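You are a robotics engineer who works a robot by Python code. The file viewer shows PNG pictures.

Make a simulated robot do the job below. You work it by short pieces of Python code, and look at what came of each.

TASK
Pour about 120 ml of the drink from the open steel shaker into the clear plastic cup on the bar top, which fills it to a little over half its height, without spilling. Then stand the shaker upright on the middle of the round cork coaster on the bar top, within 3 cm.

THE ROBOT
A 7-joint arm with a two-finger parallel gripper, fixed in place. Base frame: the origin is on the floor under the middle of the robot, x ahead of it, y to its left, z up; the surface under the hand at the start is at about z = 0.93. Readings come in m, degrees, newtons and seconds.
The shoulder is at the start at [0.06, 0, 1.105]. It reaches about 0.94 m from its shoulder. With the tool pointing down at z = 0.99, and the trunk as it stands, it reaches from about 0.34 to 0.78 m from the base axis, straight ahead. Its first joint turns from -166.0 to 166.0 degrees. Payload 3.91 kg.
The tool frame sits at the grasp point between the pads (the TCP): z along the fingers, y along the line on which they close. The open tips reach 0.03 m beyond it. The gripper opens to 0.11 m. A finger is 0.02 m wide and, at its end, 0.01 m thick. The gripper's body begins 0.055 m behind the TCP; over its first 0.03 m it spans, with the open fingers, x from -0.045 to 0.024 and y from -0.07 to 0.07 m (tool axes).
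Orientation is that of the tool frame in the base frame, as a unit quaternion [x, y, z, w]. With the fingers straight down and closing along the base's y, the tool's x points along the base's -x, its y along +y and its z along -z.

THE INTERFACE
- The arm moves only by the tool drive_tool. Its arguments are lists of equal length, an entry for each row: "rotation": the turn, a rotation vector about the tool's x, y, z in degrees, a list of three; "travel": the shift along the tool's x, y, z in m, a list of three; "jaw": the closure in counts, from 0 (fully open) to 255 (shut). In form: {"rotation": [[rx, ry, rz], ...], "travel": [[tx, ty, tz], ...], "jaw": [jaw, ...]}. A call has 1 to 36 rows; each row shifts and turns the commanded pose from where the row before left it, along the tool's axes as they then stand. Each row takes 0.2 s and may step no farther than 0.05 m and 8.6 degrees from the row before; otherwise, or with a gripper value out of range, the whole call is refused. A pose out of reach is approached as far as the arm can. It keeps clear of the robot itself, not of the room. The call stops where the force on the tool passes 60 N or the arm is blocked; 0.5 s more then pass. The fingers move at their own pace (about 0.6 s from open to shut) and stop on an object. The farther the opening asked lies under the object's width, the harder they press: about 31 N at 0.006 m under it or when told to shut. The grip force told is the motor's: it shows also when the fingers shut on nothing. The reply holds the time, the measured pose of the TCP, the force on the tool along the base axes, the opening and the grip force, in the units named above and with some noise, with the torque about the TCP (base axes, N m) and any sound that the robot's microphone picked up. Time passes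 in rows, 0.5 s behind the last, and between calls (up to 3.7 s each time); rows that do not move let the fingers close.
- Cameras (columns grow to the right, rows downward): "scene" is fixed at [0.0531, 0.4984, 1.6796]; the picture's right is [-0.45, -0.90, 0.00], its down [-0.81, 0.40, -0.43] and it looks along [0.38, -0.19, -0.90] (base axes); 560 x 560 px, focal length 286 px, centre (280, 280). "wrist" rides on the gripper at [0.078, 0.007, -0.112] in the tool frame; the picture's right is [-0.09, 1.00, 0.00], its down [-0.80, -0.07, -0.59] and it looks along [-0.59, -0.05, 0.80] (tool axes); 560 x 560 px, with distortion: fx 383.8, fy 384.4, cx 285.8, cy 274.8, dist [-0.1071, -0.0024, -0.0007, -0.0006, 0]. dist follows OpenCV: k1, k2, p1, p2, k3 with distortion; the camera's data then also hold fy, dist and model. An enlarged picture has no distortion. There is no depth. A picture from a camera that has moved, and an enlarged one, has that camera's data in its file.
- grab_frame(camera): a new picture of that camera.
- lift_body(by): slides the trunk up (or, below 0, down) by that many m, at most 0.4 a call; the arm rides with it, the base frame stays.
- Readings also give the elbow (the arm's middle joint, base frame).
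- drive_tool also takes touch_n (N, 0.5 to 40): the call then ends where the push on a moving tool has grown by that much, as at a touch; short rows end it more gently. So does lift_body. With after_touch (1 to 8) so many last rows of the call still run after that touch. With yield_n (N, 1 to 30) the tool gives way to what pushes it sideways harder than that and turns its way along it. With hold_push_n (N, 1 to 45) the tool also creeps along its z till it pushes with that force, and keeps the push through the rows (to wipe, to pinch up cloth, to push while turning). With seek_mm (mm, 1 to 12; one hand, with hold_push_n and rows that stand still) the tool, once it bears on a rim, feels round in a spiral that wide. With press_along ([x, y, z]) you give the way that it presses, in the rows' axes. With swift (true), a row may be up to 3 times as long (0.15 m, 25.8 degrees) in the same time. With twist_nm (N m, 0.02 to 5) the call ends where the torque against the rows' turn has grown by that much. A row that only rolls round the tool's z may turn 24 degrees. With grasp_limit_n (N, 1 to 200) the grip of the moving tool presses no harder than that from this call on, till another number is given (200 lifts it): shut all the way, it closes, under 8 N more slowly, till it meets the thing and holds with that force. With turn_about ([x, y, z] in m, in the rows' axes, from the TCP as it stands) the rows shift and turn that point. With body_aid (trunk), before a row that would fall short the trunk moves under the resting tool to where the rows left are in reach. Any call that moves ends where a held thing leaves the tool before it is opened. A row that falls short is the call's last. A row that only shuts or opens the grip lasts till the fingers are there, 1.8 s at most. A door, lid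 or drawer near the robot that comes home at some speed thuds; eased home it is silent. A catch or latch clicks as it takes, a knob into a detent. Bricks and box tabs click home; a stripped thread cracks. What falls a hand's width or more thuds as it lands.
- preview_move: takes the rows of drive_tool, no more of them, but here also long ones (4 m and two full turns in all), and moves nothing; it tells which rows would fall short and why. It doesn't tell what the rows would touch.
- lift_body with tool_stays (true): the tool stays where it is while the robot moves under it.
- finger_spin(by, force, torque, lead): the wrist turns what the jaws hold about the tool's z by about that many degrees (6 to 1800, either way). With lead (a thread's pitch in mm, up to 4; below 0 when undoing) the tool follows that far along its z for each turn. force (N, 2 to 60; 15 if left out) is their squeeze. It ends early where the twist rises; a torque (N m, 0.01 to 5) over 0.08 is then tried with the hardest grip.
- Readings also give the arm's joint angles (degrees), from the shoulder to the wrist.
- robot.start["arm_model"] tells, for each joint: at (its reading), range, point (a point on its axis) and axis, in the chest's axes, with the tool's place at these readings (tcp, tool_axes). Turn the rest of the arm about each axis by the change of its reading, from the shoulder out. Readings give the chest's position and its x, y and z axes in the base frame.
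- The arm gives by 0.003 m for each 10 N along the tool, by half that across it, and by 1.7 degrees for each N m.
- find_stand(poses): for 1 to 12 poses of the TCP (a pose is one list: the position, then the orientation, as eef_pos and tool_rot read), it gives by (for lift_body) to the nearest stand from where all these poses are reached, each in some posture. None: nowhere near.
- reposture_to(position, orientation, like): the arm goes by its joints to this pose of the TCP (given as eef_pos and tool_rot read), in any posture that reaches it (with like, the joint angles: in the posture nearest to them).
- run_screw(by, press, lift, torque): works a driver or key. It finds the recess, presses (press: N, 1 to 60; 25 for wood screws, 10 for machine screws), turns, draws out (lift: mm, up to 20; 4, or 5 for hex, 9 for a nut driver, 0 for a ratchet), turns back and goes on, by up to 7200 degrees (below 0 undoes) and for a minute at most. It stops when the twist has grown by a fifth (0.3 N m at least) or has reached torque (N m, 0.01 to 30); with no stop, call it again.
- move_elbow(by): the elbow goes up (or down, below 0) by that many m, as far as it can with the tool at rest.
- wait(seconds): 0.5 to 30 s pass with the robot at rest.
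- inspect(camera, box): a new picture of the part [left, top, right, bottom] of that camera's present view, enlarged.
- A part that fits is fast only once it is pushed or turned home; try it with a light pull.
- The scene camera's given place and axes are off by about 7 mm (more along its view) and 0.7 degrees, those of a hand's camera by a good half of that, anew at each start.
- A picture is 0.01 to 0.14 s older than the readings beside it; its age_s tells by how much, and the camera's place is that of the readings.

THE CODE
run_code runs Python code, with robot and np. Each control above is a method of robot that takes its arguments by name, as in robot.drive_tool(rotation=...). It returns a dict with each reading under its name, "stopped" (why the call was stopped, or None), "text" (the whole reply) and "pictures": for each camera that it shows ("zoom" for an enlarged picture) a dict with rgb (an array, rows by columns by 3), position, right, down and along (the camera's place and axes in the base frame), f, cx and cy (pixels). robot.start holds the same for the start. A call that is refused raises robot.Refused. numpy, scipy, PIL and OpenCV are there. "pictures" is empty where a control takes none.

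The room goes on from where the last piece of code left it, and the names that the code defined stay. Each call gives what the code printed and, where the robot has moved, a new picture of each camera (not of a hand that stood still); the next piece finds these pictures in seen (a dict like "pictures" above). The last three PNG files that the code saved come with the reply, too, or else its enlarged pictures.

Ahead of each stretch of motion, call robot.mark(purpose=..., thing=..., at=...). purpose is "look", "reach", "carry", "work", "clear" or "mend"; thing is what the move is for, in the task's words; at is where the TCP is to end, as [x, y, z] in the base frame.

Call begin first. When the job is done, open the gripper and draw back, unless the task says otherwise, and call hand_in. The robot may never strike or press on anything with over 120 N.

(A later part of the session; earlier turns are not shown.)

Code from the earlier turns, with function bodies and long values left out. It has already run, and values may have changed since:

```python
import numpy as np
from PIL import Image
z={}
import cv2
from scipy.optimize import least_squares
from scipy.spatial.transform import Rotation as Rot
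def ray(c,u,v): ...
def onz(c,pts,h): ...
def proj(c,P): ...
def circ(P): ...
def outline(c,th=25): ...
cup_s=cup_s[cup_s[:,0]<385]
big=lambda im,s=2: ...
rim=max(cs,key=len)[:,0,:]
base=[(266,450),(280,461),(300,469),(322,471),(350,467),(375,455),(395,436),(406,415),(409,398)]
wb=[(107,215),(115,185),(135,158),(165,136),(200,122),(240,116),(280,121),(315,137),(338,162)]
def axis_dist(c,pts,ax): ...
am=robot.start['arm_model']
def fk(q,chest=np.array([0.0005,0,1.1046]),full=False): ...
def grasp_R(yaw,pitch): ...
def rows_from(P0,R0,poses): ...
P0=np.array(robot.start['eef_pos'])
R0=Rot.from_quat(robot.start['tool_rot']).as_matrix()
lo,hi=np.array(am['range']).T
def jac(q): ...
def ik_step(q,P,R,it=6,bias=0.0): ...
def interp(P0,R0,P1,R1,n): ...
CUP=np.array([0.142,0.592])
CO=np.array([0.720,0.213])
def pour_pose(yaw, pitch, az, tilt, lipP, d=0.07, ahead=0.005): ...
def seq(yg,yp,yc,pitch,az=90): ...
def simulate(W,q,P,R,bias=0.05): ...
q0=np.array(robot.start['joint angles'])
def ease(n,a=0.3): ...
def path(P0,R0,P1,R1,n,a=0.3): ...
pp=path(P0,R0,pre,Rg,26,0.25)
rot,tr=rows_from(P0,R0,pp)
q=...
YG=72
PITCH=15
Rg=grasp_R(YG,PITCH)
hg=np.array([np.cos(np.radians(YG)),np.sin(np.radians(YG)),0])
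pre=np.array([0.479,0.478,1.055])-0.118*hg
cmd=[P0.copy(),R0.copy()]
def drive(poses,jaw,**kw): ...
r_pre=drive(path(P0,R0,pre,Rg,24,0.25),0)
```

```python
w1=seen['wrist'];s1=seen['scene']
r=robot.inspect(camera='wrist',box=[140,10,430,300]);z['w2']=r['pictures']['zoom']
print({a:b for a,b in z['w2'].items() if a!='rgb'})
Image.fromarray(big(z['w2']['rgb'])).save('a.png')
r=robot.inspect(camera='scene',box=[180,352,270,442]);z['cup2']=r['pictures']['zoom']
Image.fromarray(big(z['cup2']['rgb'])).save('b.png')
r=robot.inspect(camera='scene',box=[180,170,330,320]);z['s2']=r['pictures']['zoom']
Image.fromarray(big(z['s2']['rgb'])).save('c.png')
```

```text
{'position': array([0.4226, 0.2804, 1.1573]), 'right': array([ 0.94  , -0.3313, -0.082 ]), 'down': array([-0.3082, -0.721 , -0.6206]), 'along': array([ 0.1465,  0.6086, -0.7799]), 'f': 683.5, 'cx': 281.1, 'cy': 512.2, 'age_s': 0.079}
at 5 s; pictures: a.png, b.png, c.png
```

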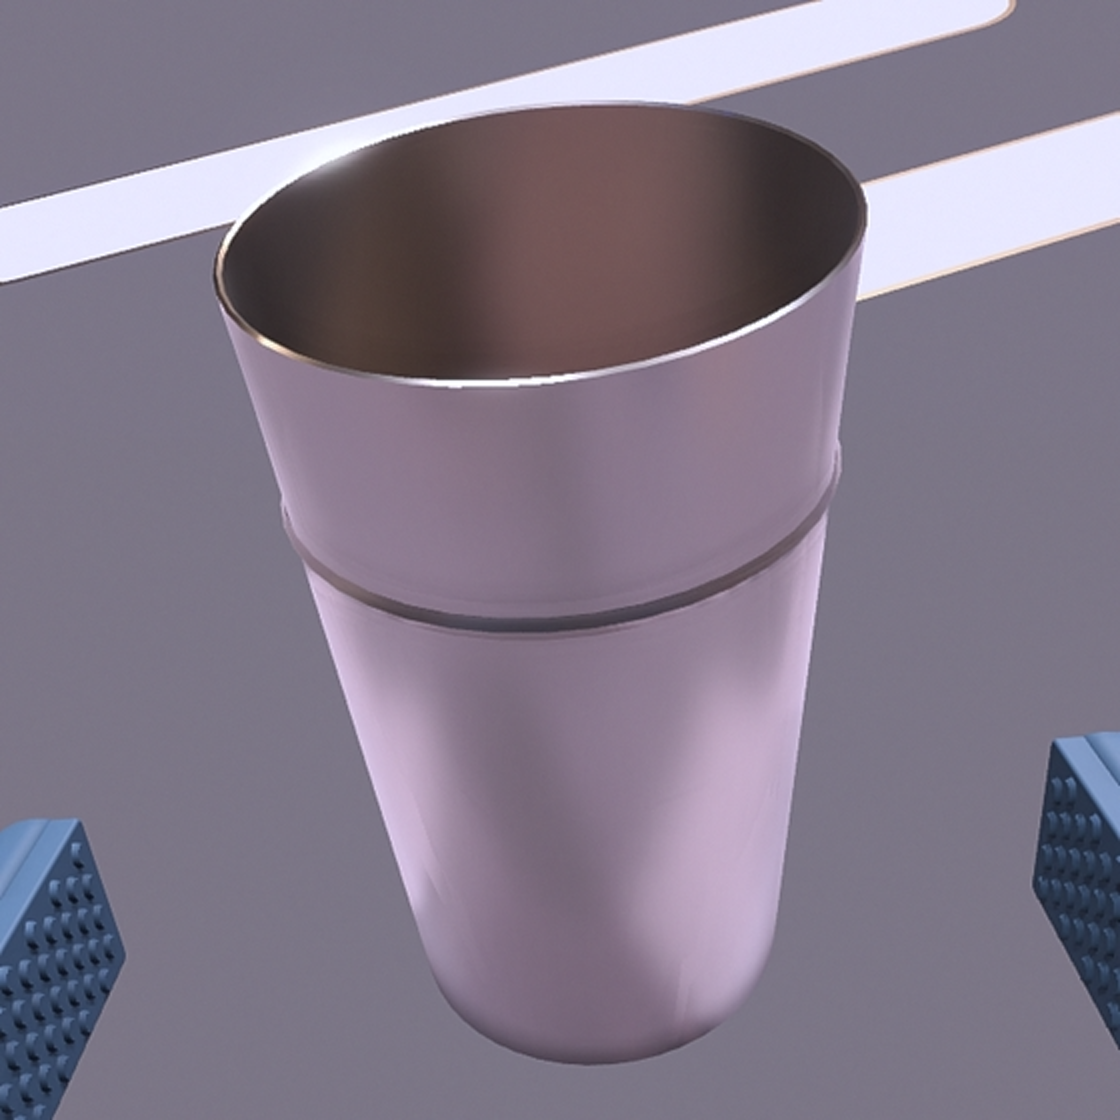

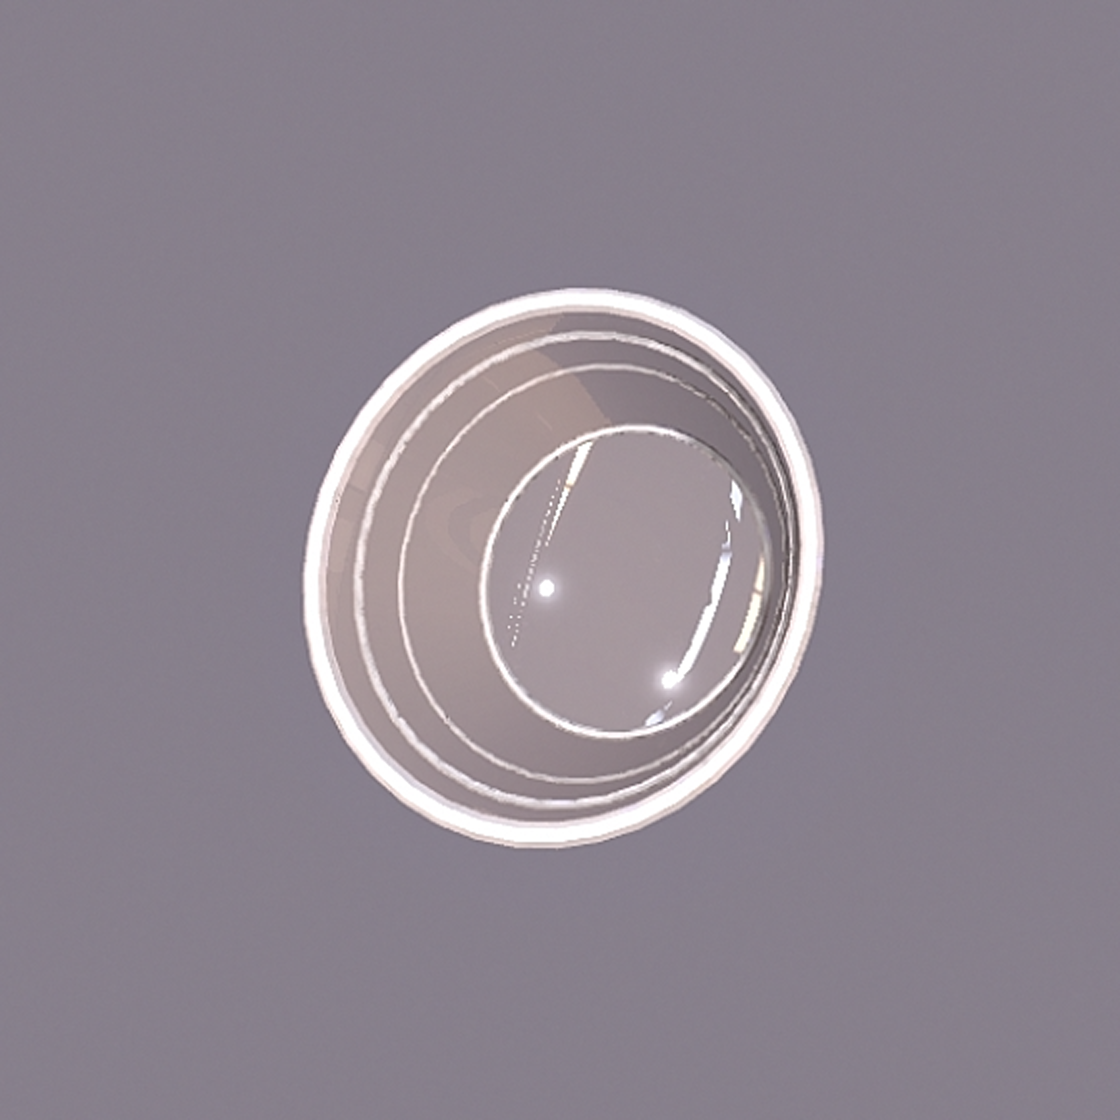

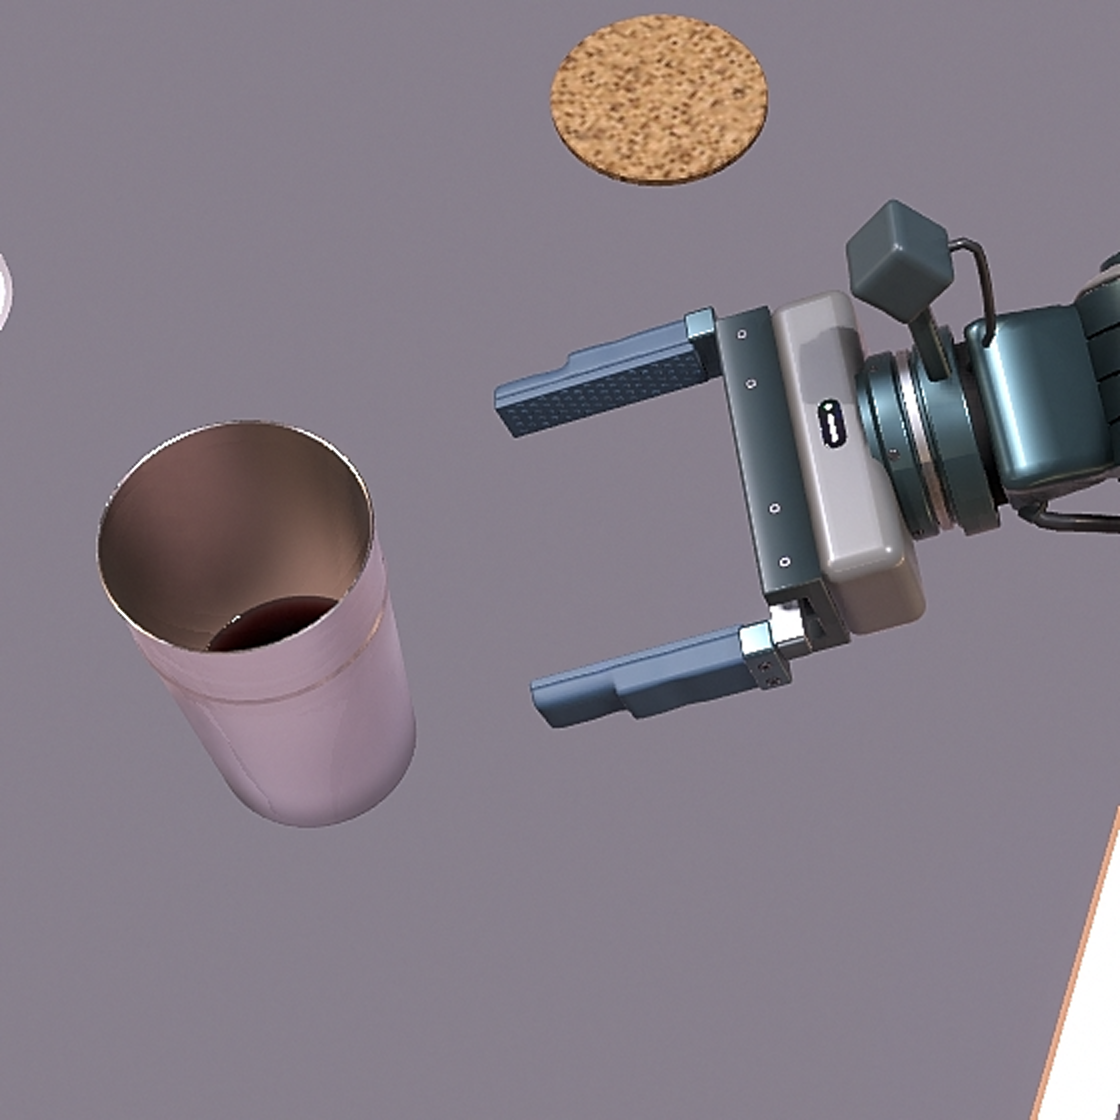

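```python
rimw=np.array([(217,280),(232,235),(280,190),(400,133),(500,111),(600,103),(700,107),(780,126),(840,162),(865,210),(845,262),(780,316),(700,349),(600,374),(500,384),(400,381),(320,366),(260,339)])/2
basew=np.array([(432,975),(455,1010),(500,1043),(550,1060),(600,1065),(650,1058),(700,1038),(745,1000),(770,955)])/2
for h in np.arange(1.072,1.09,0.002): print(round(h,3),np.array(circ(onz(z['w2'],rimw,h))),np.array(circ(onz(z['shaker'],rim,h))))
for h in np.arange(0.925,0.95,0.005): print(round(h,3),np.array(circ(onz(z['w2'],basew,h))),np.array(circ(onz(z['shaker'],base,h))),np.array(circ(onz(z['wshaker'],wb,h))))
Pm=np.array(r_pre['eef_pos']);Rm=Rot.from_quat(r_pre['tool_rot']).as_matrix()
tips=np.array([[0.01,-0.055,0.03],[-0.01,-0.055,0.03],[0.01,0.055,0.03],[-0.01,0.055,0.03]])
print(proj(z['w2'],Pm+tips@Rm.T)*2)
print(proj(z['s2'],Pm+tips@Rm.T)*2)
```

```text
1.072 [0.4864 0.4935 0.0485 0.0003] [0.484  0.4765 0.0454 0.0004]
1.074 [0.485  0.4885 0.0474 0.0003] [0.4826 0.4765 0.0453 0.0004]
1.076 [0.4835 0.4835 0.0463 0.0003] [0.4811 0.4766 0.0451 0.0004]
1.078 [0.482  0.4785 0.0451 0.0003] [0.4797 0.4767 0.045  0.0004]
1.08 [0.4805 0.4735 0.044  0.0003] [0.4783 0.4767 0.0448 0.0004]
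1.082 [0.479  0.4685 0.0429 0.0003] [0.4769 0.4768 0.0447 0.0004]
1.084 [0.4775 0.4635 0.0417 0.0003] [0.4755 0.4769 0.0445 0.0004]
1.086 [0.476  0.4585 0.0406 0.0003] [0.474  0.477  0.0444 0.0004]
1.088 [0.4745 0.4535 0.0394 0.0003] [0.4726 0.477  0.0442 0.0004]
1.09 [0.473  0.4485 0.0383 0.0003] [0.4712 0.4771 0.0441 0.0004]
0.925 [0.4838 0.4856 0.0398 0.0002] [0.482  0.4752 0.0386 0.0001] [0.4869 0.481  0.0394 0.0002]
0.93 [0.4825 0.4812 0.0389 0.0002] [0.4792 0.4754 0.0384 0.0001] [0.4826 0.4803 0.039  0.0002]
0.935 [0.4812 0.4768 0.0381 0.0002] [0.4763 0.4755 0.0381 0.0001] [0.4783 0.4795 0.0386 0.0002]
0.94 [0.4799 0.4724 0.0372 0.0002] [0.4735 0.4757 0.0378 0.0001] [0.4741 0.4788 0.0382 0.0001]
0.945 [0.4785 0.4679 0.0364 0.0002] [0.4706 0.4758 0.0376 0.0001] [0.4698 0.478  0.0379 0.0001]
[[  69.1998  796.6208]
 [ 118.0304  942.2048]
 [1039.226   716.4137]
 [1019.4613  872.7666]]
[[510.5188 679.6239]
 [531.1651 705.085 ]
 [479.3211 412.0542]
 [499.45   442.1242]]
at 5 s; pictures: none, as the robot has not moved
```

```python
SH=np.array([0.481,0.480]);CUP=np.array([0.144,0.595]);CO=np.array([0.722,0.217])
AHEAD=0.008
G=np.r_[SH,1.008]-AHEAD*hg
def bez(pts,s):
    pts=[np.array(p,float) for p in pts]
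    while len(pts)>1: pts=[a*(1-s)+b*s for a,b in zip(pts[:-1],pts[1:])]
    return pts[0]
robot.mark(purpose='reach',thing='the open steel shaker',at=G.tolist())
pp=[(bez([cmd[0],G-0.055*hg+[0,0,0.012],G],s),Rg) for s in ease(11,0.4)]
r_g=drive(pp+[(G,Rg)]*2,0)
```

```text
clock: 7.9
eef_pos: [0.4787, 0.4715, 1.0086]
tool_rot: [0.641, 0.468, 0.492, -0.358]
force: [-0.6, 0.6, 0.3]
mean force: [-0.21, -0.18, -0.08]
ft_torque: [0.04, -0.02, -0.02]
width: 0.1101
grip_force: 0.1
joint angles: [-56.7, 43.9, -22.7, 114.7, 141.4, 64.4, 27.6]
elbow: [0.2274, 0.2359, 1.3541]
joints allow a turn about the tool's z of: [220.0, -250.0]
trunk travel left (down, up): [-0.55, 0.06]
chest position: [0.0005, 0.0001, 1.105]
chest axes: [[1.0, 0.0, 0.0], [0.0, 1.0, -0.0002], [0.0, 0.0002, 1.0]]
pose err [ 0.0002 -0.0009  0.0006] [-0.0739 -0.0698  0.1987]
at 8 s; pictures: scene, wrist
```

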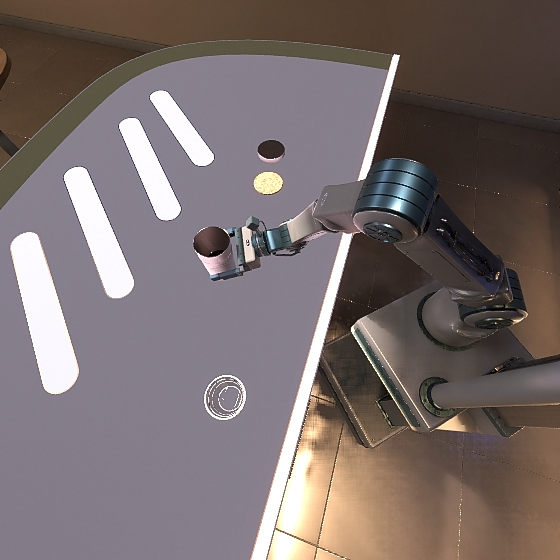

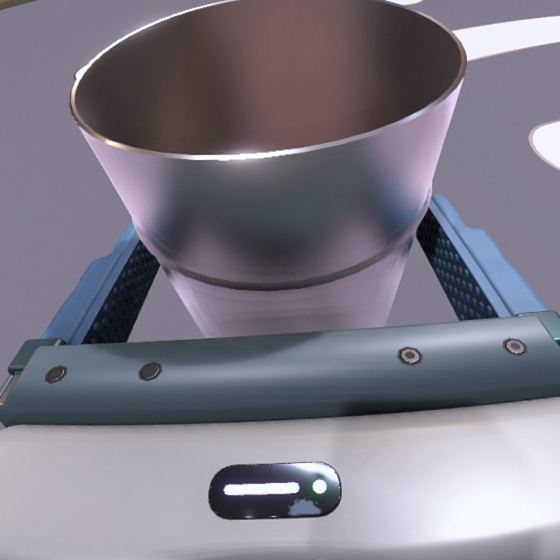

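```python
w_open=seen['wrist']
rim_g=np.array([(71,100),(82,70),(120,38),(170,15),(430,12),(458,38),(466,62),(450,92),(400,122),(330,146),(250,157),(180,156),(120,143),(85,123)])
for h in (1.076,1.077,1.078,1.079,1.08): print(h,np.array(circ(onz(w_open,rim_g,h))))
r0=robot.wait(seconds=2);print(r0['text'])
r_c=drive([(G,Rg)],255)
```

```text
1.076 [0.4823 0.4829 0.0472 0.0005]
1.077 [0.4816 0.4801 0.0459 0.0005]
1.078 [0.4809 0.4773 0.0445 0.0005]
1.079 [0.4801 0.4745 0.0431 0.0005]
1.08 [0.4794 0.4717 0.0418 0.0005]
clock: 9.9
eef_pos: [0.4787, 0.4715, 1.0086]
tool_rot: [0.641, 0.468, 0.493, -0.357]
force: [-0.4, 0.6, 0.2]
mean force: [0.09, 0.17, 0.04]
ft_torque: [0.0, 0.0, 0.0]
width: 0.1101
grip_force: 0.0
joint angles: [-56.7, 43.9, -22.7, 114.7, 141.4, 64.4, 27.6]
elbow: [0.2274, 0.2359, 1.3541]
trunk travel left (down, up): [-0.55, 0.06]
chest position: [0.0005, 0.0001, 1.105]
chest axes: [[1.0, 0.0, 0.0], [0.0, 1.0, -0.0002], [0.0, 0.0002, 1.0]]
clock: 10.9
eef_pos: [0.4788, 0.4716, 1.0085]
tool_rot: [0.642, 0.467, 0.492, -0.357]
force: [0.7, 0.3, 0.5]
mean force: [0.18, -0.39, 0.23]
ft_torque: [-0.03, 0.0, 0.0]
width: 0.0851
grip_force: 31.4
joint angles: [-56.7, 43.9, -22.6, 114.7, 141.4, 64.4, 27.7]
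elbow: [0.2298, 0.2336, 1.3559]
joints allow a turn about the tool's z of: [220.0, -250.0]
trunk travel left (down, up): [-0.55, 0.06]
chest position: [0.0005, 0.0, 1.105]
chest axes: [[1.0, -0.0001, 0.0], [0.0001, 1.0, -0.0001], [0.0, 0.0001, 1.0]]
pose err [ 0.0003 -0.0008  0.0005] [-0.132  -0.0258  0.0153]
at 11 s; pictures: scene, wrist
```

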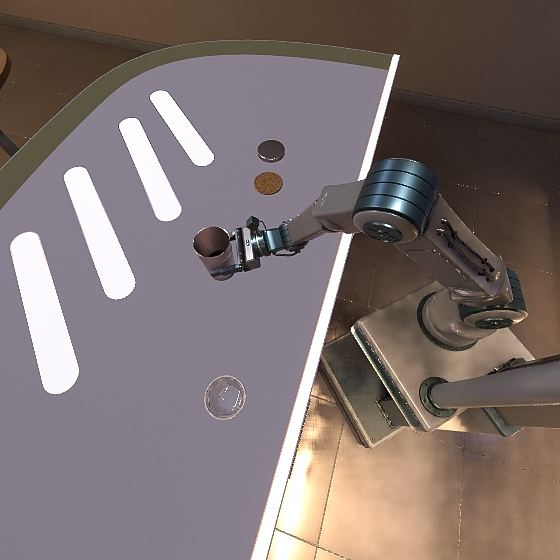

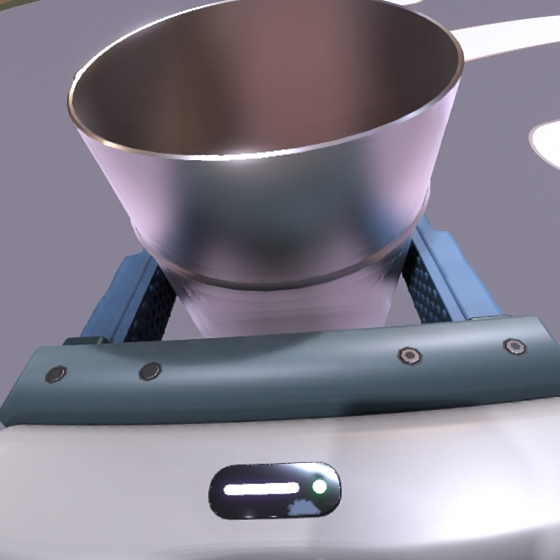

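```python
w_grip=seen['wrist']
HS=0.1485;RB=0.0378;RT=0.0443
def Vheld(th,rb=RB,rt=RT,H=HS-0.002,head=0.0):
    t=np.radians(th);zz=(np.arange(600)+0.5)/600*H;r=rb+(rt-rb)*zz/H
    # liquid where  z cos t - x sin t < H cos t - rt sin t + head
    x0=np.clip((rt+((zz-H)*np.cos(t)-head)/np.sin(t))/r,-1,1)
    A=r*r*(np.arccos(x0)-x0*np.sqrt(1-x0*x0));return A.mean()*H*1e6
for th in range(56,86,2): print(th,round(Vheld(th)),end='; ')
Vup=lambda h:np.pi*h/3*(RB**2+RB*(RB+(RT-RB)*h/HS)+(RB+(RT-RB)*h/HS)**2)*1e6
print('\nV0',Vup(0.041),Vup(0.043),Vup(0.045))
UP=np.array([0,0,1.]);DZ=0.0702
def hand(yaw,tilt,lipP): return pour_pose(yaw,PITCH,90,tilt,lipP,d=DZ,ahead=AHEAD)
def uvec(yaw): a=np.radians(yaw+90);return np.array([np.cos(a),np.sin(a),0])
lip0=np.r_[SH,G[2]+DZ]+0.045*uvec(YG)
print(hand(YG,0,lip0)[0]-G)
# points of shaker and gripper in the tool frame
ang=np.linspace(0,2*np.pi,48,endpoint=False)
shp=np.array([[SH[0]+(0.039+0.006*k)*np.cos(a),SH[1]+(0.039+0.006*k)*np.sin(a),0.93+HS*k] for k in np.linspace(0,1,30) for a in ang])
shp_t=(shp-G)@Rg
def box(x,y,zr,n=7): return np.array([[a,b,c] for a in np.linspace(*x,n) for b in np.linspace(*y,n) for c in np.linspace(*zr,n)])
grp_t=np.vstack([box((-.045,.024),(-.07,.07),(-.11,-.055)),box((-.01,.01),(-.06,-.0425),(-.055,.03)),box((-.01,.01),(.0425,.06),(-.055,.03)),box((.055,.105),(-.02,.035),(-.14,-.095)),box((-.05,.05),(-.05,.05),(-.25,-.11))])
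def clear(P,R):
    o=[]
    for pts in (shp_t,grp_t):
        Wp=P+pts@R.T;dr=np.maximum(np.hypot(*(Wp[:,:2]-CUP).T)-0.046,0);dz=np.maximum(Wp[:,2]-1.003,0)
        o+=[np.hypot(dr,dz).min(),Wp[:,2].min()-0.93]
    return np.round(np.array(o)*1000)
YP=110;U=uvec(YP)
def lip_at(th):
    zl=np.interp(th,[50,58,65,72,80],[1.054,1.041,1.032,1.027,1.023])
    return np.r_[CUP,zl]-U*0.017
sm=lambda x:(lambda y:y*y*(3-2*y))(np.clip(x,0,1))
Pe,Re=hand(YP,50,lip_at(50))
def carry_pose(s):
    yaw=YG+(YP-YG)*sm((s-0.08)/0.8);tilt=50*sm((s-0.38)/0.62)**1.0
    R=hand(yaw,tilt,np.zeros(3))[1]
    return bez([G,G+[0,0,0.075],G+[-0.08,0.09,0.06],Pe+[0.06,0,0.02],Pe],s),R
N=32;ss=ease(N,0.22)
cp=[carry_pose(s) for s in ss]
q=np.array(r_c['joint angles'])
for (P,R),s in zip(cp,ss):
    q,e,er=ik_step(q,P,R,3,0.02);print(round(s,2),np.round(P,3),clear(P,R),np.round(q))
rot,tr=rows_from(*cmd,cp);print(np.round(np.linalg.norm(rot,axis=1),1),np.round(np.linalg.norm(tr,axis=1),3))
for th in (55,60,65,70,75,80): print(th,clear(*hand(YP,th,lip_at(th))))
rot,tr=rows_from(*cmd,cp+[hand(YP,th,lip_at(th)) for th in (60,70,80,85)])
print(robot.preview_move(rotation=rot,travel=tr,jaw=[255]*len(rot))['text'])
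```

```text
56 409; 58 383; 60 354; 62 322; 64 289; 66 256; 68 223; 70 192; 72 161; 74 132; 76 105; 78 79; 80 56; 82 35; 84 18; 
V0 192.91812450890404 202.79027853334173 212.70608635337095
[0. 0. 0.]
0.0 [0.479 0.472 1.008] [268.   0. 248.  49.] [-57.  44. -22. 115. 141.  64.  28.]
0.01 [0.479 0.472 1.01 ] [268.   2. 248.  50.] [-57.  44. -22. 115. 141.  64.  28.]
0.02 [0.478 0.473 1.013] [268.   5. 248.  54.] [-57.  43. -22. 115. 141.  64.  28.]
0.04 [0.478 0.473 1.018] [268.  10. 248.  59.] [-57.  42. -22. 115. 141.  63.  28.]
0.06 [0.477 0.475 1.025] [266.  17. 247.  66.] [-57.  41. -22. 115. 140.  62.  29.]
0.1 [0.474 0.477 1.033] [263.  25. 244.  74.] [-57.  40. -22. 115. 140.  61.  29.]
0.14 [0.47  0.482 1.04 ] [258.  32. 239.  81.] [-58.  39. -22. 115. 140.  60.  29.]
0.18 [0.464 0.487 1.047] [251.  39. 233.  87.] [-58.  38. -22. 115. 139.  60.  30.]
0.22 [0.458 0.494 1.052] [243.  44. 226.  93.] [-58.  38. -21. 114. 137.  59.  31.]
0.26 [0.45  0.501 1.056] [234.  48. 217.  97.] [-59.  38. -21. 114. 136.  59.  31.]
0.3 [0.442 0.509 1.059] [224.  51. 207. 100.] [-59.  37. -20. 113. 134.  59.  32.]
0.34 [0.433 0.517 1.062] [212.  54. 196. 102.] [-59.  37. -20. 112. 132.  59.  33.]
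0.38 [0.423 0.526 1.063] [200.  55. 184. 104.] [-59.  37. -19. 111. 130.  60.  34.]
0.42 [0.412 0.535 1.065] [188.  56. 172. 105.] [-60.  38. -19. 110. 128.  60.  34.]
0.46 [0.401 0.544 1.065] [177.  56. 159. 103.] [-60.  38. -18. 110. 126.  60.  33.]
0.5 [0.389 0.553 1.065] [165.  54. 146. 100.] [-61.  38. -18. 109. 125.  61.  31.]
0.54 [0.377 0.562 1.065] [154.  52. 133.  96.] [-62.  39. -18. 108. 124.  61.  27.]
0.58 [0.365 0.57  1.064] [142.  50. 121.  91.] [-63.  39. -18. 108. 124.  62.  24.]
0.62 [0.352 0.578 1.063] [130.  48. 109.  85.] [-65.  39. -18. 107. 124.  62.  19.]
0.66 [0.339 0.586 1.062] [117.  45.  96.  79.] [-66.  40. -18. 107. 125.  62.  14.]
0.7 [0.327 0.593 1.061] [104.  44.  83.  74.] [-67.  40. -18. 107. 126.  63.   8.]
0.74 [0.314 0.6   1.059] [91. 42. 72. 68.] [-69.  41. -18. 107. 127.  63.   3.]
0.78 [0.302 0.606 1.057] [79. 41. 61. 63.] [-70.  41. -19. 108. 129.  64.  -3.]
0.82 [0.29  0.611 1.055] [67. 40. 51. 58.] [-72.  41. -19. 108. 131.  64.  -8.]
0.86 [0.278 0.615 1.053] [55. 40. 42. 54.] [-73.  42. -19. 109. 133.  65. -13.]
0.9 [0.267 0.618 1.051] [45. 39. 32. 50.] [-75.  42. -18. 110. 136.  65. -18.]
0.94 [0.257 0.62  1.048] [36. 37. 24. 46.] [-76.  42. -18. 111. 138.  65. -21.]
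0.96 [0.249 0.621 1.046] [30. 36. 17. 44.] [-77.  42. -18. 111. 139.  65. -23.]
0.98 [0.244 0.621 1.045] [26. 35. 12. 42.] [-77.  42. -18. 112. 140.  65. -24.]
0.99 [0.242 0.622 1.044] [24. 34.  9. 41.] [-77.  42. -17. 112. 140.  65. -24.]
1.0 [0.241 0.622 1.043] [23. 33.  8. 41.] [-77.  42. -17. 112. 140.  65. -24.]
1.0 [0.24  0.622 1.043] [23. 33.  8. 41.] [-77.  42. -17. 112. 140.  65. -25.]
[0.  0.  0.  0.  0.  0.1 0.5 1.  1.4 1.8 2.1 2.4 2.6 2.8 3.3 3.9 4.4 4.8 5.1 5.3 5.3 5.1 4.8 4.3 3.7 3.  2.  1.  0.4 0.1 0.  0. ] [0.    0.001 0.003 0.005 0.007 0.009 0.009 0.01  0.01  0.011 0.012 0.013 0.013 0.014 0.014 0.015 0.015 0.015 0.015 0.015 0.015 0.014 0.014 0.013 0.013 0.012
 0.01  0.008 0.005 0.003 0.001 0.   ]
55 [21. 36. 12. 38.]
60 [18. 40. 16. 37.]
65 [16. 45. 19. 37.]
70 [16. 53. 22. 41.]
75 [16. 63. 23. 46.]
80 [16. 73. 25. 51.]
every row is in reach
at 11 s; pictures: scene, wrist
```

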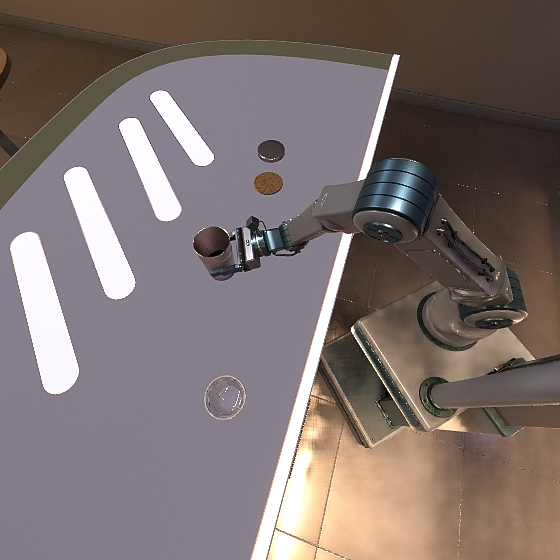

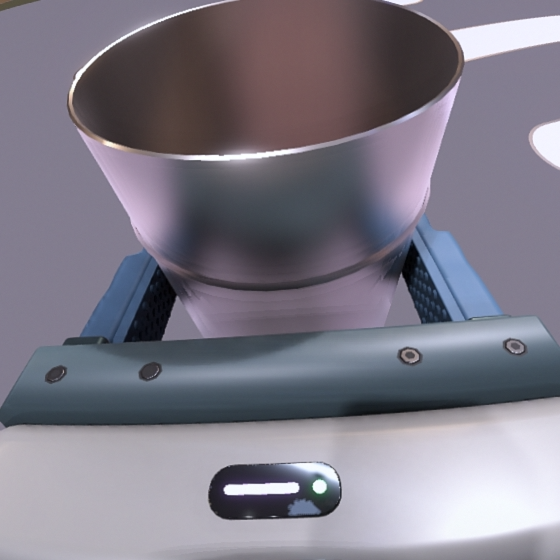

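```python
def lip_at(th):
    zl=np.interp(th,[55,60,66,72,80],[1.050,1.040,1.031,1.026,1.022])
    off=np.interp(th,[55,60,66,80],[0.034,0.025,0.017,0.016])
    return np.r_[CUP,zl]-U*off
Pe,Re=hand(YP,55,lip_at(55))
def carry_pose(s):
    yaw=YG+(YP-YG)*sm((s-0.08)/0.8);tilt=55*sm((s-0.33)/0.67)
    R=hand(yaw,tilt,np.zeros(3))[1]
    return bez([G,G+[0,0,0.075],G+[-0.08,0.09,0.06],Pe+[0.06,0,0.02],Pe],s),R
cp=[carry_pose(s) for s in ease(30,0.22)]
print(np.array([clear(*c) for c in cp[6:]]).min(0))
for th in (55,60,65,70,75,80): print(th,clear(*hand(YP,th,lip_at(th))))
robot.mark(purpose='carry',thing='the open steel shaker, to the clear plastic cup',at=Pe.tolist())
r_55=drive(cp,255)
r1=robot.wait(seconds=4);print(r1['text'])
r=robot.inspect(camera='scene',box=[160,310,280,430]);z['p55']=r['pictures']['zoom']
Image.fromarray(big(z['p55']['rgb'])).save('a.png')
```

```text
[33. 35. 27. 42.]
55 [33. 40. 27. 42.]
60 [23. 41. 22. 39.]
65 [17. 45. 20. 38.]
70 [15. 53. 21. 40.]
75 [15. 62. 23. 45.]
80 [15. 72. 24. 50.]
clock: 18.2
eef_pos: [0.2574, 0.6281, 1.0454]
tool_rot: [0.175, 0.738, 0.609, -0.233]
force: [-0.4, -0.2, -3.2]
ft_torque: [-0.04, 0.06, -0.01]
width: 0.0851
grip_force: 31.3
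joint angles: [-80.7, 44.0, -23.7, 109.7, 141.2, 67.6, -24.9]
elbow: [0.1203, 0.2828, 1.3522]
joints allow a turn about the tool's z of: [290.0, -190.0]
trunk travel left (down, up): [-0.55, 0.06]
chest position: [0.0004, 0.0012, 1.104]
chest axes: [[1.0, 0.0, 0.0], [0.0, 1.0, -0.0008], [0.0, 0.0008, 1.0]]
pose err [ 0.0004  0.0005 -0.0012] [-0.1175  0.188  -0.0543]
clock: 22.2
eef_pos: [0.2574, 0.628, 1.0455]
tool_rot: [0.175, 0.738, 0.609, -0.233]
force: [-0.3, 0.8, -4.1]
mean force: [-0.07, -0.03, -4.0]
ft_torque: [-0.08, 0.08, 0.0]
width: 0.0851
grip_force: 30.7
joint angles: [-80.7, 44.0, -23.7, 109.7, 141.2, 67.6, -25.0]
elbow: [0.1203, 0.2828, 1.3522]
trunk travel left (down, up): [-0.55, 0.06]
chest position: [0.0005, 0.001, 1.1041]
chest axes: [[1.0, 0.0, -0.0001], [0.0, 1.0, -0.0006], [0.0001, 0.0006, 1.0]]
at 22 s; pictures: scene, wrist, a.png
```

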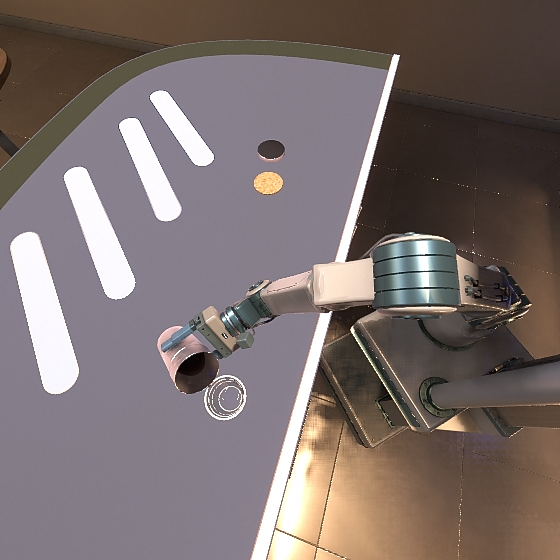

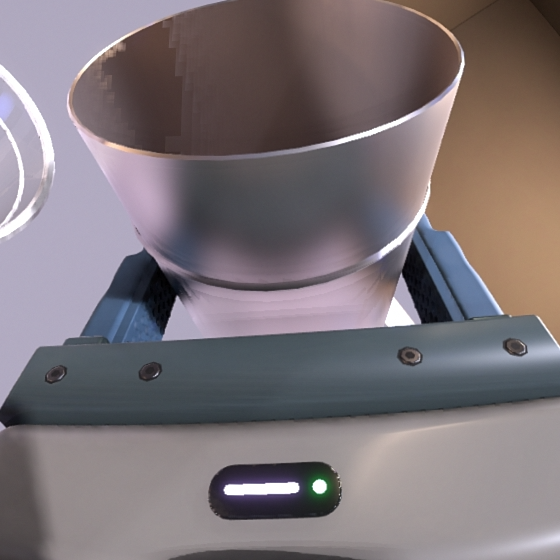

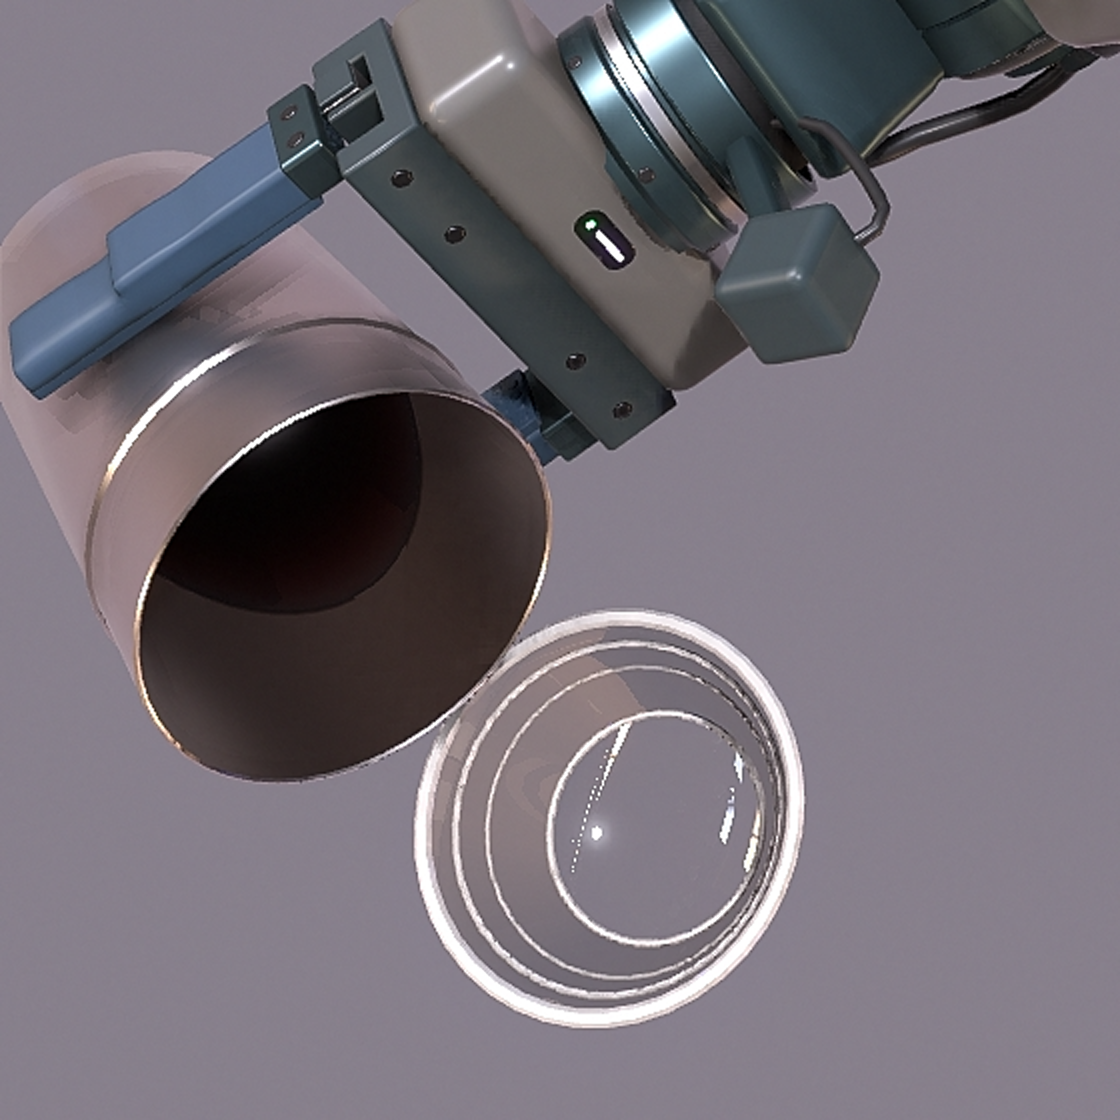

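```python
w55=seen['wrist']
def meas(r): return np.array(r['eef_pos']),Rot.from_quat(r['tool_rot']).as_matrix()
Pm,Rm=meas(r1)
Ct=(np.r_[SH,G[2]+DZ]-G)@Rg;At=UP@Rg;Ut=uvec(YG)@Rg;Ht=hg@Rg
def ring(P,R,depth,rad,n=360):
    a=np.linspace(0,2*np.pi,n,endpoint=False)
    return P+(Ct-depth*At+rad*(np.cos(a)[:,None]*Ut+np.sin(a)[:,None]*Ht))@R.T
ax=Rm@At;print('tilt',np.degrees(np.arccos(ax[2])))
obs=np.array([(137,650),(150,575),(185,508),(240,452),(310,410),(390,391),(460,399),(520,434),(549,500),(543,570),(515,640),(450,712),(370,762),(290,781),(220,774),(165,735)])/2
def dist_to(curve,pts): 
    from scipy.spatial import cKDTree
    return cKDTree(curve).query(pts)[0]
c=z['p55']
f=lambda x:dist_to(proj(c,ring(Pm,Rm,0,0.0447,3000)+x),obs)
s=least_squares(lambda x:f(np.r_[x,0]),[0,0],diff_step=None,x_scale=0.001);print('offset xy',s.x,np.sqrt((s.fun**2).mean()))
off=np.r_[s.x,0]
s3=least_squares(f,off+1e-4,x_scale=0.001);print('offset xyz',s3.x,np.sqrt((s3.fun**2).mean()))
cs=np.array(circ(onz(z['cup'],cup_s,1.001)));print('cup scene',cs,'corrected',cs[:2]-s.x)
cw=np.array([(2,68),(25,92),(44,125),(54,165),(47,198),(28,222),(5,238)])
for h in (0.998,1.001,1.004): 
    Pc=onz(w55,cw,h);print(h,np.hypot(*(Pc[:,:2]-CUP).T))
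# liquid edge on the inner wall
le=np.array([(160,572),(220,603),(290,613),(350,596),(400,548),(420,485),(416,420)])/2
from scipy.optimize import brentq
C=Pm+Rm@Ct+off
hs=[]
for d in ray(c,le[:,0],le[:,1]):
    def g(t):
        p=c['position']+t*d-C;a=p@ax;return np.linalg.norm(p-a*ax)-(RT+(RT-RB)*a/HS)
    ts=np.linspace(0.45,0.8,700);v=np.array([g(t) for t in ts]);i=np.where((v[:-1]<0)&(v[1:]>=0))[0][-1]
    hs.append((c['position']+brentq(g,ts[i],ts[i+1])*d)[2])
lipz=(C+RT*(Rm@Ut))[2];hs=np.array(hs)-lipz;print(hs)
t=np.degrees(np.arccos(ax[2]));print('V0',[round(Vheld(t,head=h)) for h in hs])
```

```text
tilt 54.783190252726115
offset xy [-0.0057 -0.005 ] 1.9085816235937094
offset xyz [-0.0084 -0.0071  0.0109] 0.6293363571082904
cup scene [0.1401 0.5901 0.0457 0.0002] corrected [0.1458 0.5951]
0.998 [0.0466 0.0473 0.0474 0.0481 0.0482 0.0477 0.0473]
1.001 [0.043  0.0443 0.0451 0.0468 0.0478 0.048  0.0481]
1.004 [0.0396 0.0414 0.0431 0.0458 0.0476 0.0484 0.0489]
[-0.0267 -0.0255 -0.0258 -0.0263 -0.0263 -0.0259 -0.0254]
V0 [187, 196, 194, 190, 190, 193, 197]
at 22 s; pictures: none, as the robot has not moved
```

```python
CUP=np.array([0.1455,0.5953])
def lip_at(th):
    zl=np.interp(th,[55,60,66,72,80],[1.050,1.040,1.031,1.026,1.022])
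    off=np.interp(th,[55,60,66,80],[0.0325,0.024,0.016,0.015])
    return np.r_[CUP,zl]-U*off
w=np.array([0.3,0.8,1.2,1.5,1.6,1.6,1.5,1.3,1.0,0.8,0.6,0.5]+[0.4]*17+[0.3,0.2])
ths=55+np.cumsum(w)*20/w.sum();print(np.round(ths,1))
pp=[hand(YP,t,lip_at(t)) for t in ths]
print(np.array([clear(*c) for c in pp]).min(0))
robot.mark(purpose='work',thing='pour the drink from the shaker into the clear plastic cup',at=pp[-1][0].tolist())
r_75=drive(pp,255)
r=robot.inspect(camera='scene',box=[176,346,270,440]);z['p75a']=r['pictures']['zoom']
r2=robot.wait(seconds=2);print(r2['text'])
r=robot.inspect(camera='scene',box=[176,346,270,440]);z['p75']=r['pictures']['zoom']
Image.fromarray(big(z['p75a']['rgb'])).save('a.png');Image.fromarray(big(z['p75']['rgb'])).save('b.png')
```

```text
[55.3 56.1 57.3 58.8 60.4 62.  63.5 64.8 65.8 66.6 67.2 67.7 68.1 68.5 68.9 69.3 69.7 70.1 70.5 70.9 71.3 71.7 72.1 72.5 72.9 73.3 73.7 74.1 74.5 74.8 75. ]
[14. 40. 19. 38.]
clock: 28.6
eef_pos: [0.237, 0.6202, 1.0495]
tool_rot: [0.06, 0.728, 0.672, -0.12]
force: [-0.7, 0.5, -3.8]
ft_torque: [-0.01, 0.04, -0.01]
width: 0.085
grip_force: 31.3
joint angles: [-85.7, 44.6, -26.4, 114.1, 149.7, 73.6, -47.3]
elbow: [0.0973, 0.2903, 1.3524]
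joints allow a turn about the tool's z of: [310.0, -150.0]
trunk travel left (down, up): [-0.55, 0.06]
chest position: [0.0005, 0.0011, 1.1041]
chest axes: [[1.0, 0.0, -0.0001], [0.0, 1.0, -0.0007], [0.0001, 0.0007, 1.0]]
pose err [-0.0003 -0.     -0.0003] [-0.0675  0.3197 -0.0979]
clock: 31.5
eef_pos: [0.2368, 0.6202, 1.0496]
tool_rot: [0.06, 0.728, 0.672, -0.12]
force: [0.3, -0.3, -3.0]
mean force: [0.04, -0.17, -3.41]
ft_torque: [-0.08, 0.05, 0.05]
width: 0.085
grip_force: 30.7
joint angles: [-85.7, 44.6, -26.4, 114.0, 149.7, 73.6, -47.3]
elbow: [0.099, 0.2908, 1.3518]
trunk travel left (down, up): [-0.55, 0.06]
chest position: [0.0005, 0.001, 1.1041]
chest axes: [[1.0, 0.0, -0.0001], [0.0, 1.0, -0.0005], [0.0001, 0.0005, 1.0]]
at 32 s; pictures: scene, wrist, a.png, b.png
```

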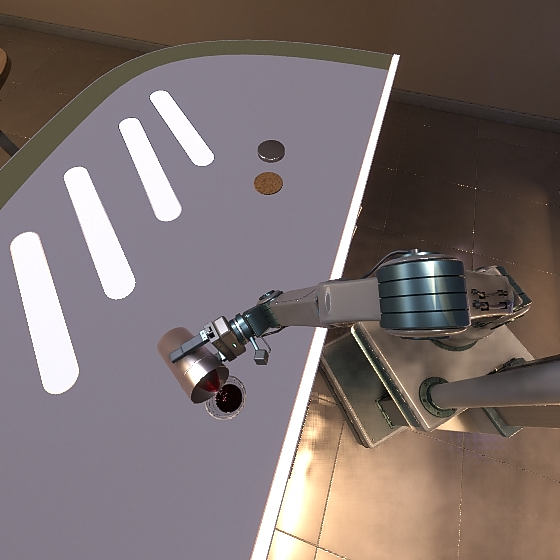

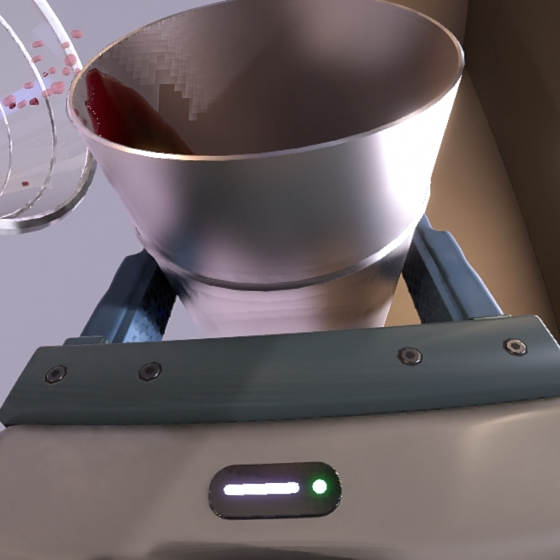

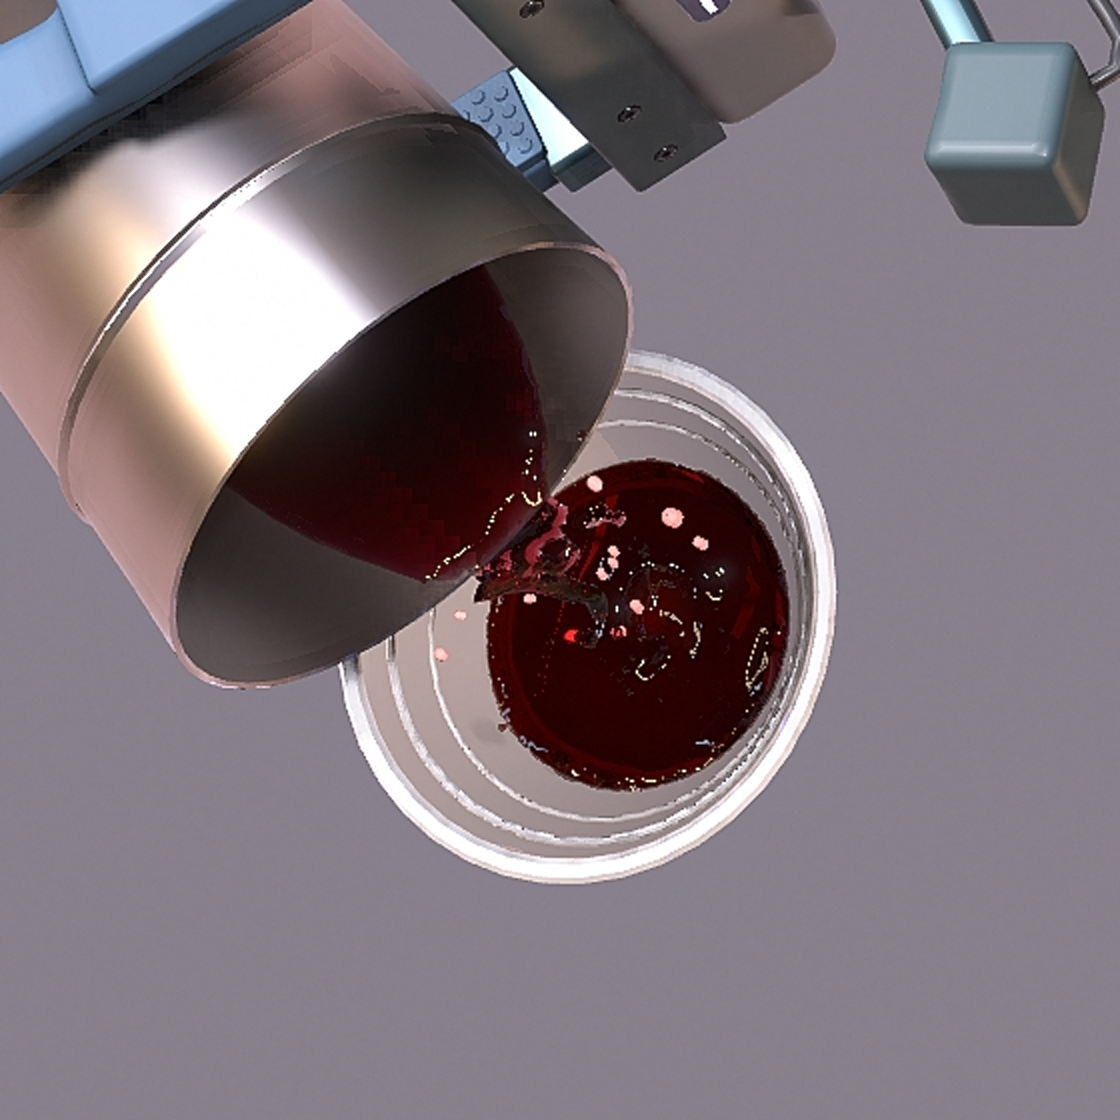

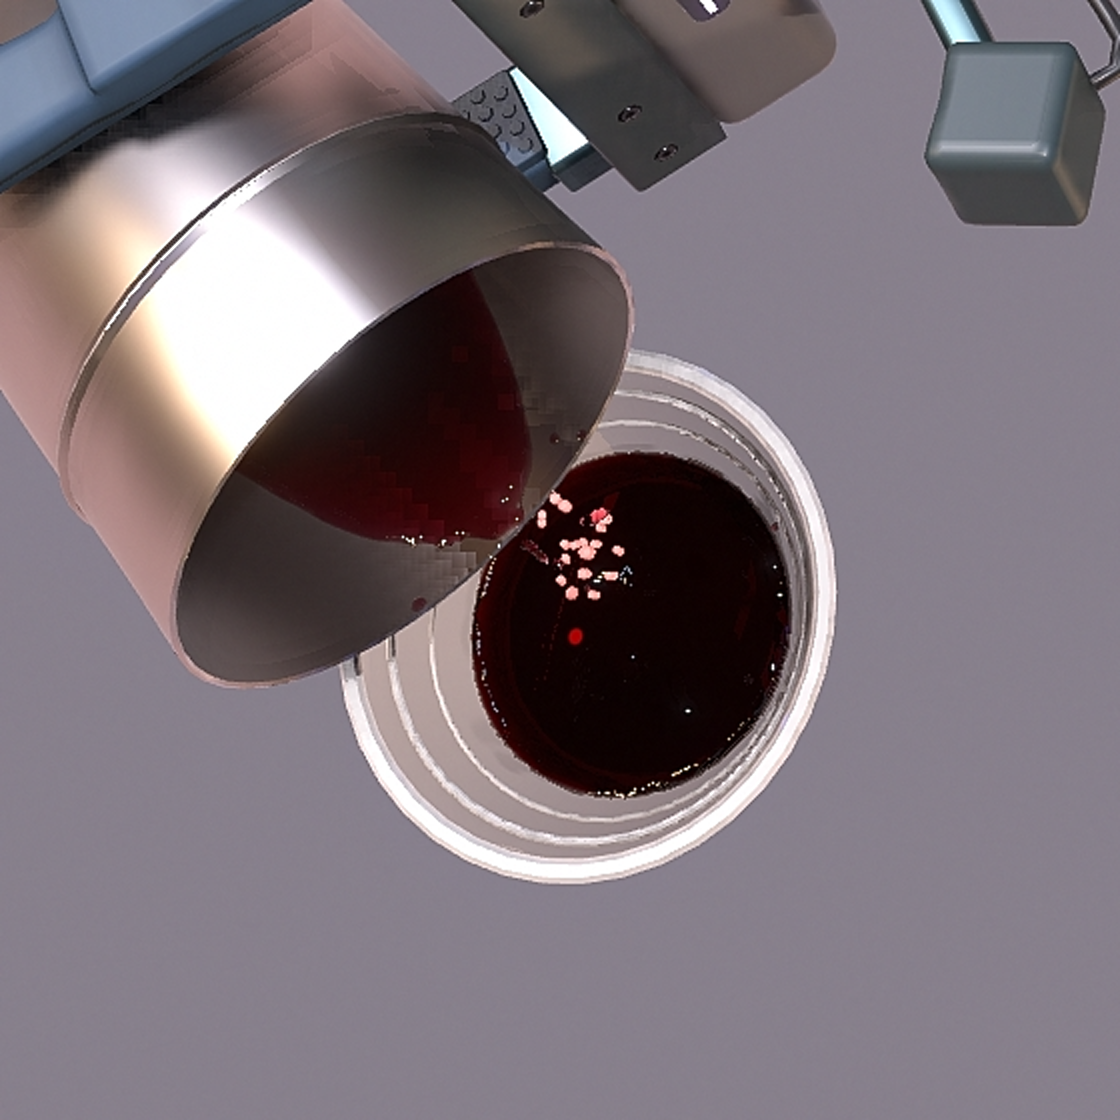

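```python
ringA=np.array([(400,590),(415,510),(455,440),(520,388),(610,366),(690,385),(750,440),(440,715),(490,758),(570,781),(650,767),(410,655)])/2
ringB=np.array([(360,590),(375,500),(425,415),(500,357),(600,335),(690,355),(760,420),(400,718),(470,781),(560,804),(650,787),(372,665)])/2
ring0=np.array([(483,590),(497,520),(540,463),(600,432),(650,428),(710,448),(755,500),(745,660),(690,715),(615,736),(550,716),(500,660)])/2
rimin=np.array([(326,590),(345,480),(400,392),(490,330),(590,311),(690,337),(770,420),(797,540),(770,680),(690,775),(550,823),(440,790),(360,710)])/2
c=z['cup2'];TZ=0.937
A0=np.array(circ(onz(c,ring0,TZ+0.001)));print('base',A0)
def fit_level(c,pts,A=A0[:2]):
    def f(x):
        P=onz(c,pts,TZ+x[0]);return np.hypot(*(P[:,:2]-A).T)-x[1]
    s=least_squares(f,[0.03,0.033],x_scale=0.001,loss='soft_l1',f_scale=0.0003);return s.x,np.sqrt((s.fun**2).mean())
for n,p in dict(A=ringA,B=ringB,rimin=rimin,rimout=cup_s).items(): print(n,fit_level(c,p))
def liq_outline(c):
    g=cv2.GaussianBlur(c['rgb'],(3,3),0);m=(g[...,1]<70).astype(np.uint8)
    m=cv2.morphologyEx(m,cv2.MORPH_CLOSE,np.ones((5,5),np.uint8));m=cv2.morphologyEx(m,cv2.MORPH_OPEN,np.ones((9,9),np.uint8))
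    cs,_=cv2.findContours(m,cv2.RETR_EXTERNAL,cv2.CHAIN_APPROX_NONE)
    return [k[:,0,:] for k in cs if cv2.pointPolygonTest(k,(320.,330.),False)>0][0]
for k in ('p75a','p75'):
    o=liq_outline(z[k]);o=o[((o[:,1]>305)&(o[:,0]>225))|(o[:,0]>322)]
    print(k,fit_level(z[k],o),np.array(circ(onz(z[k],o,TZ+0.02))))
for th in np.arange(74,84,1.): print(th,round(Vheld(th)),round(Vheld(th,head=0.002)),round(Vheld(th,head=0.003)))
```

```text
base [0.1394 0.5886 0.0276 0.0002]
A (array([0.039 , 0.0353]), np.float64(0.00030857484642908973))
B (array([0.0544, 0.0392]), np.float64(0.00019708886166494967))
rimin (array([0.0703, 0.0415]), np.float64(0.00044148668759160355))
rimout (array([0.0714, 0.0454]), np.float64(0.0005008218460817723))
p75a (array([0.0145, 0.0298]), np.float64(0.0002435775239364249)) [0.1387 0.588  0.0296 0.0002]
p75 (array([0.0252, 0.0314]), np.float64(0.03016047841994933)) [0.1772 0.5832 0.0573 0.0147]
74.0 132 151 161
75.0 118 137 146
76.0 105 123 132
77.0 92 109 118
78.0 79 96 105
79.0 67 83 92
80.0 56 71 80
81.0 45 60 68
82.0 35 49 56
83.0 26 39 46
at 32 s; pictures: none, as the robot has not moved
```

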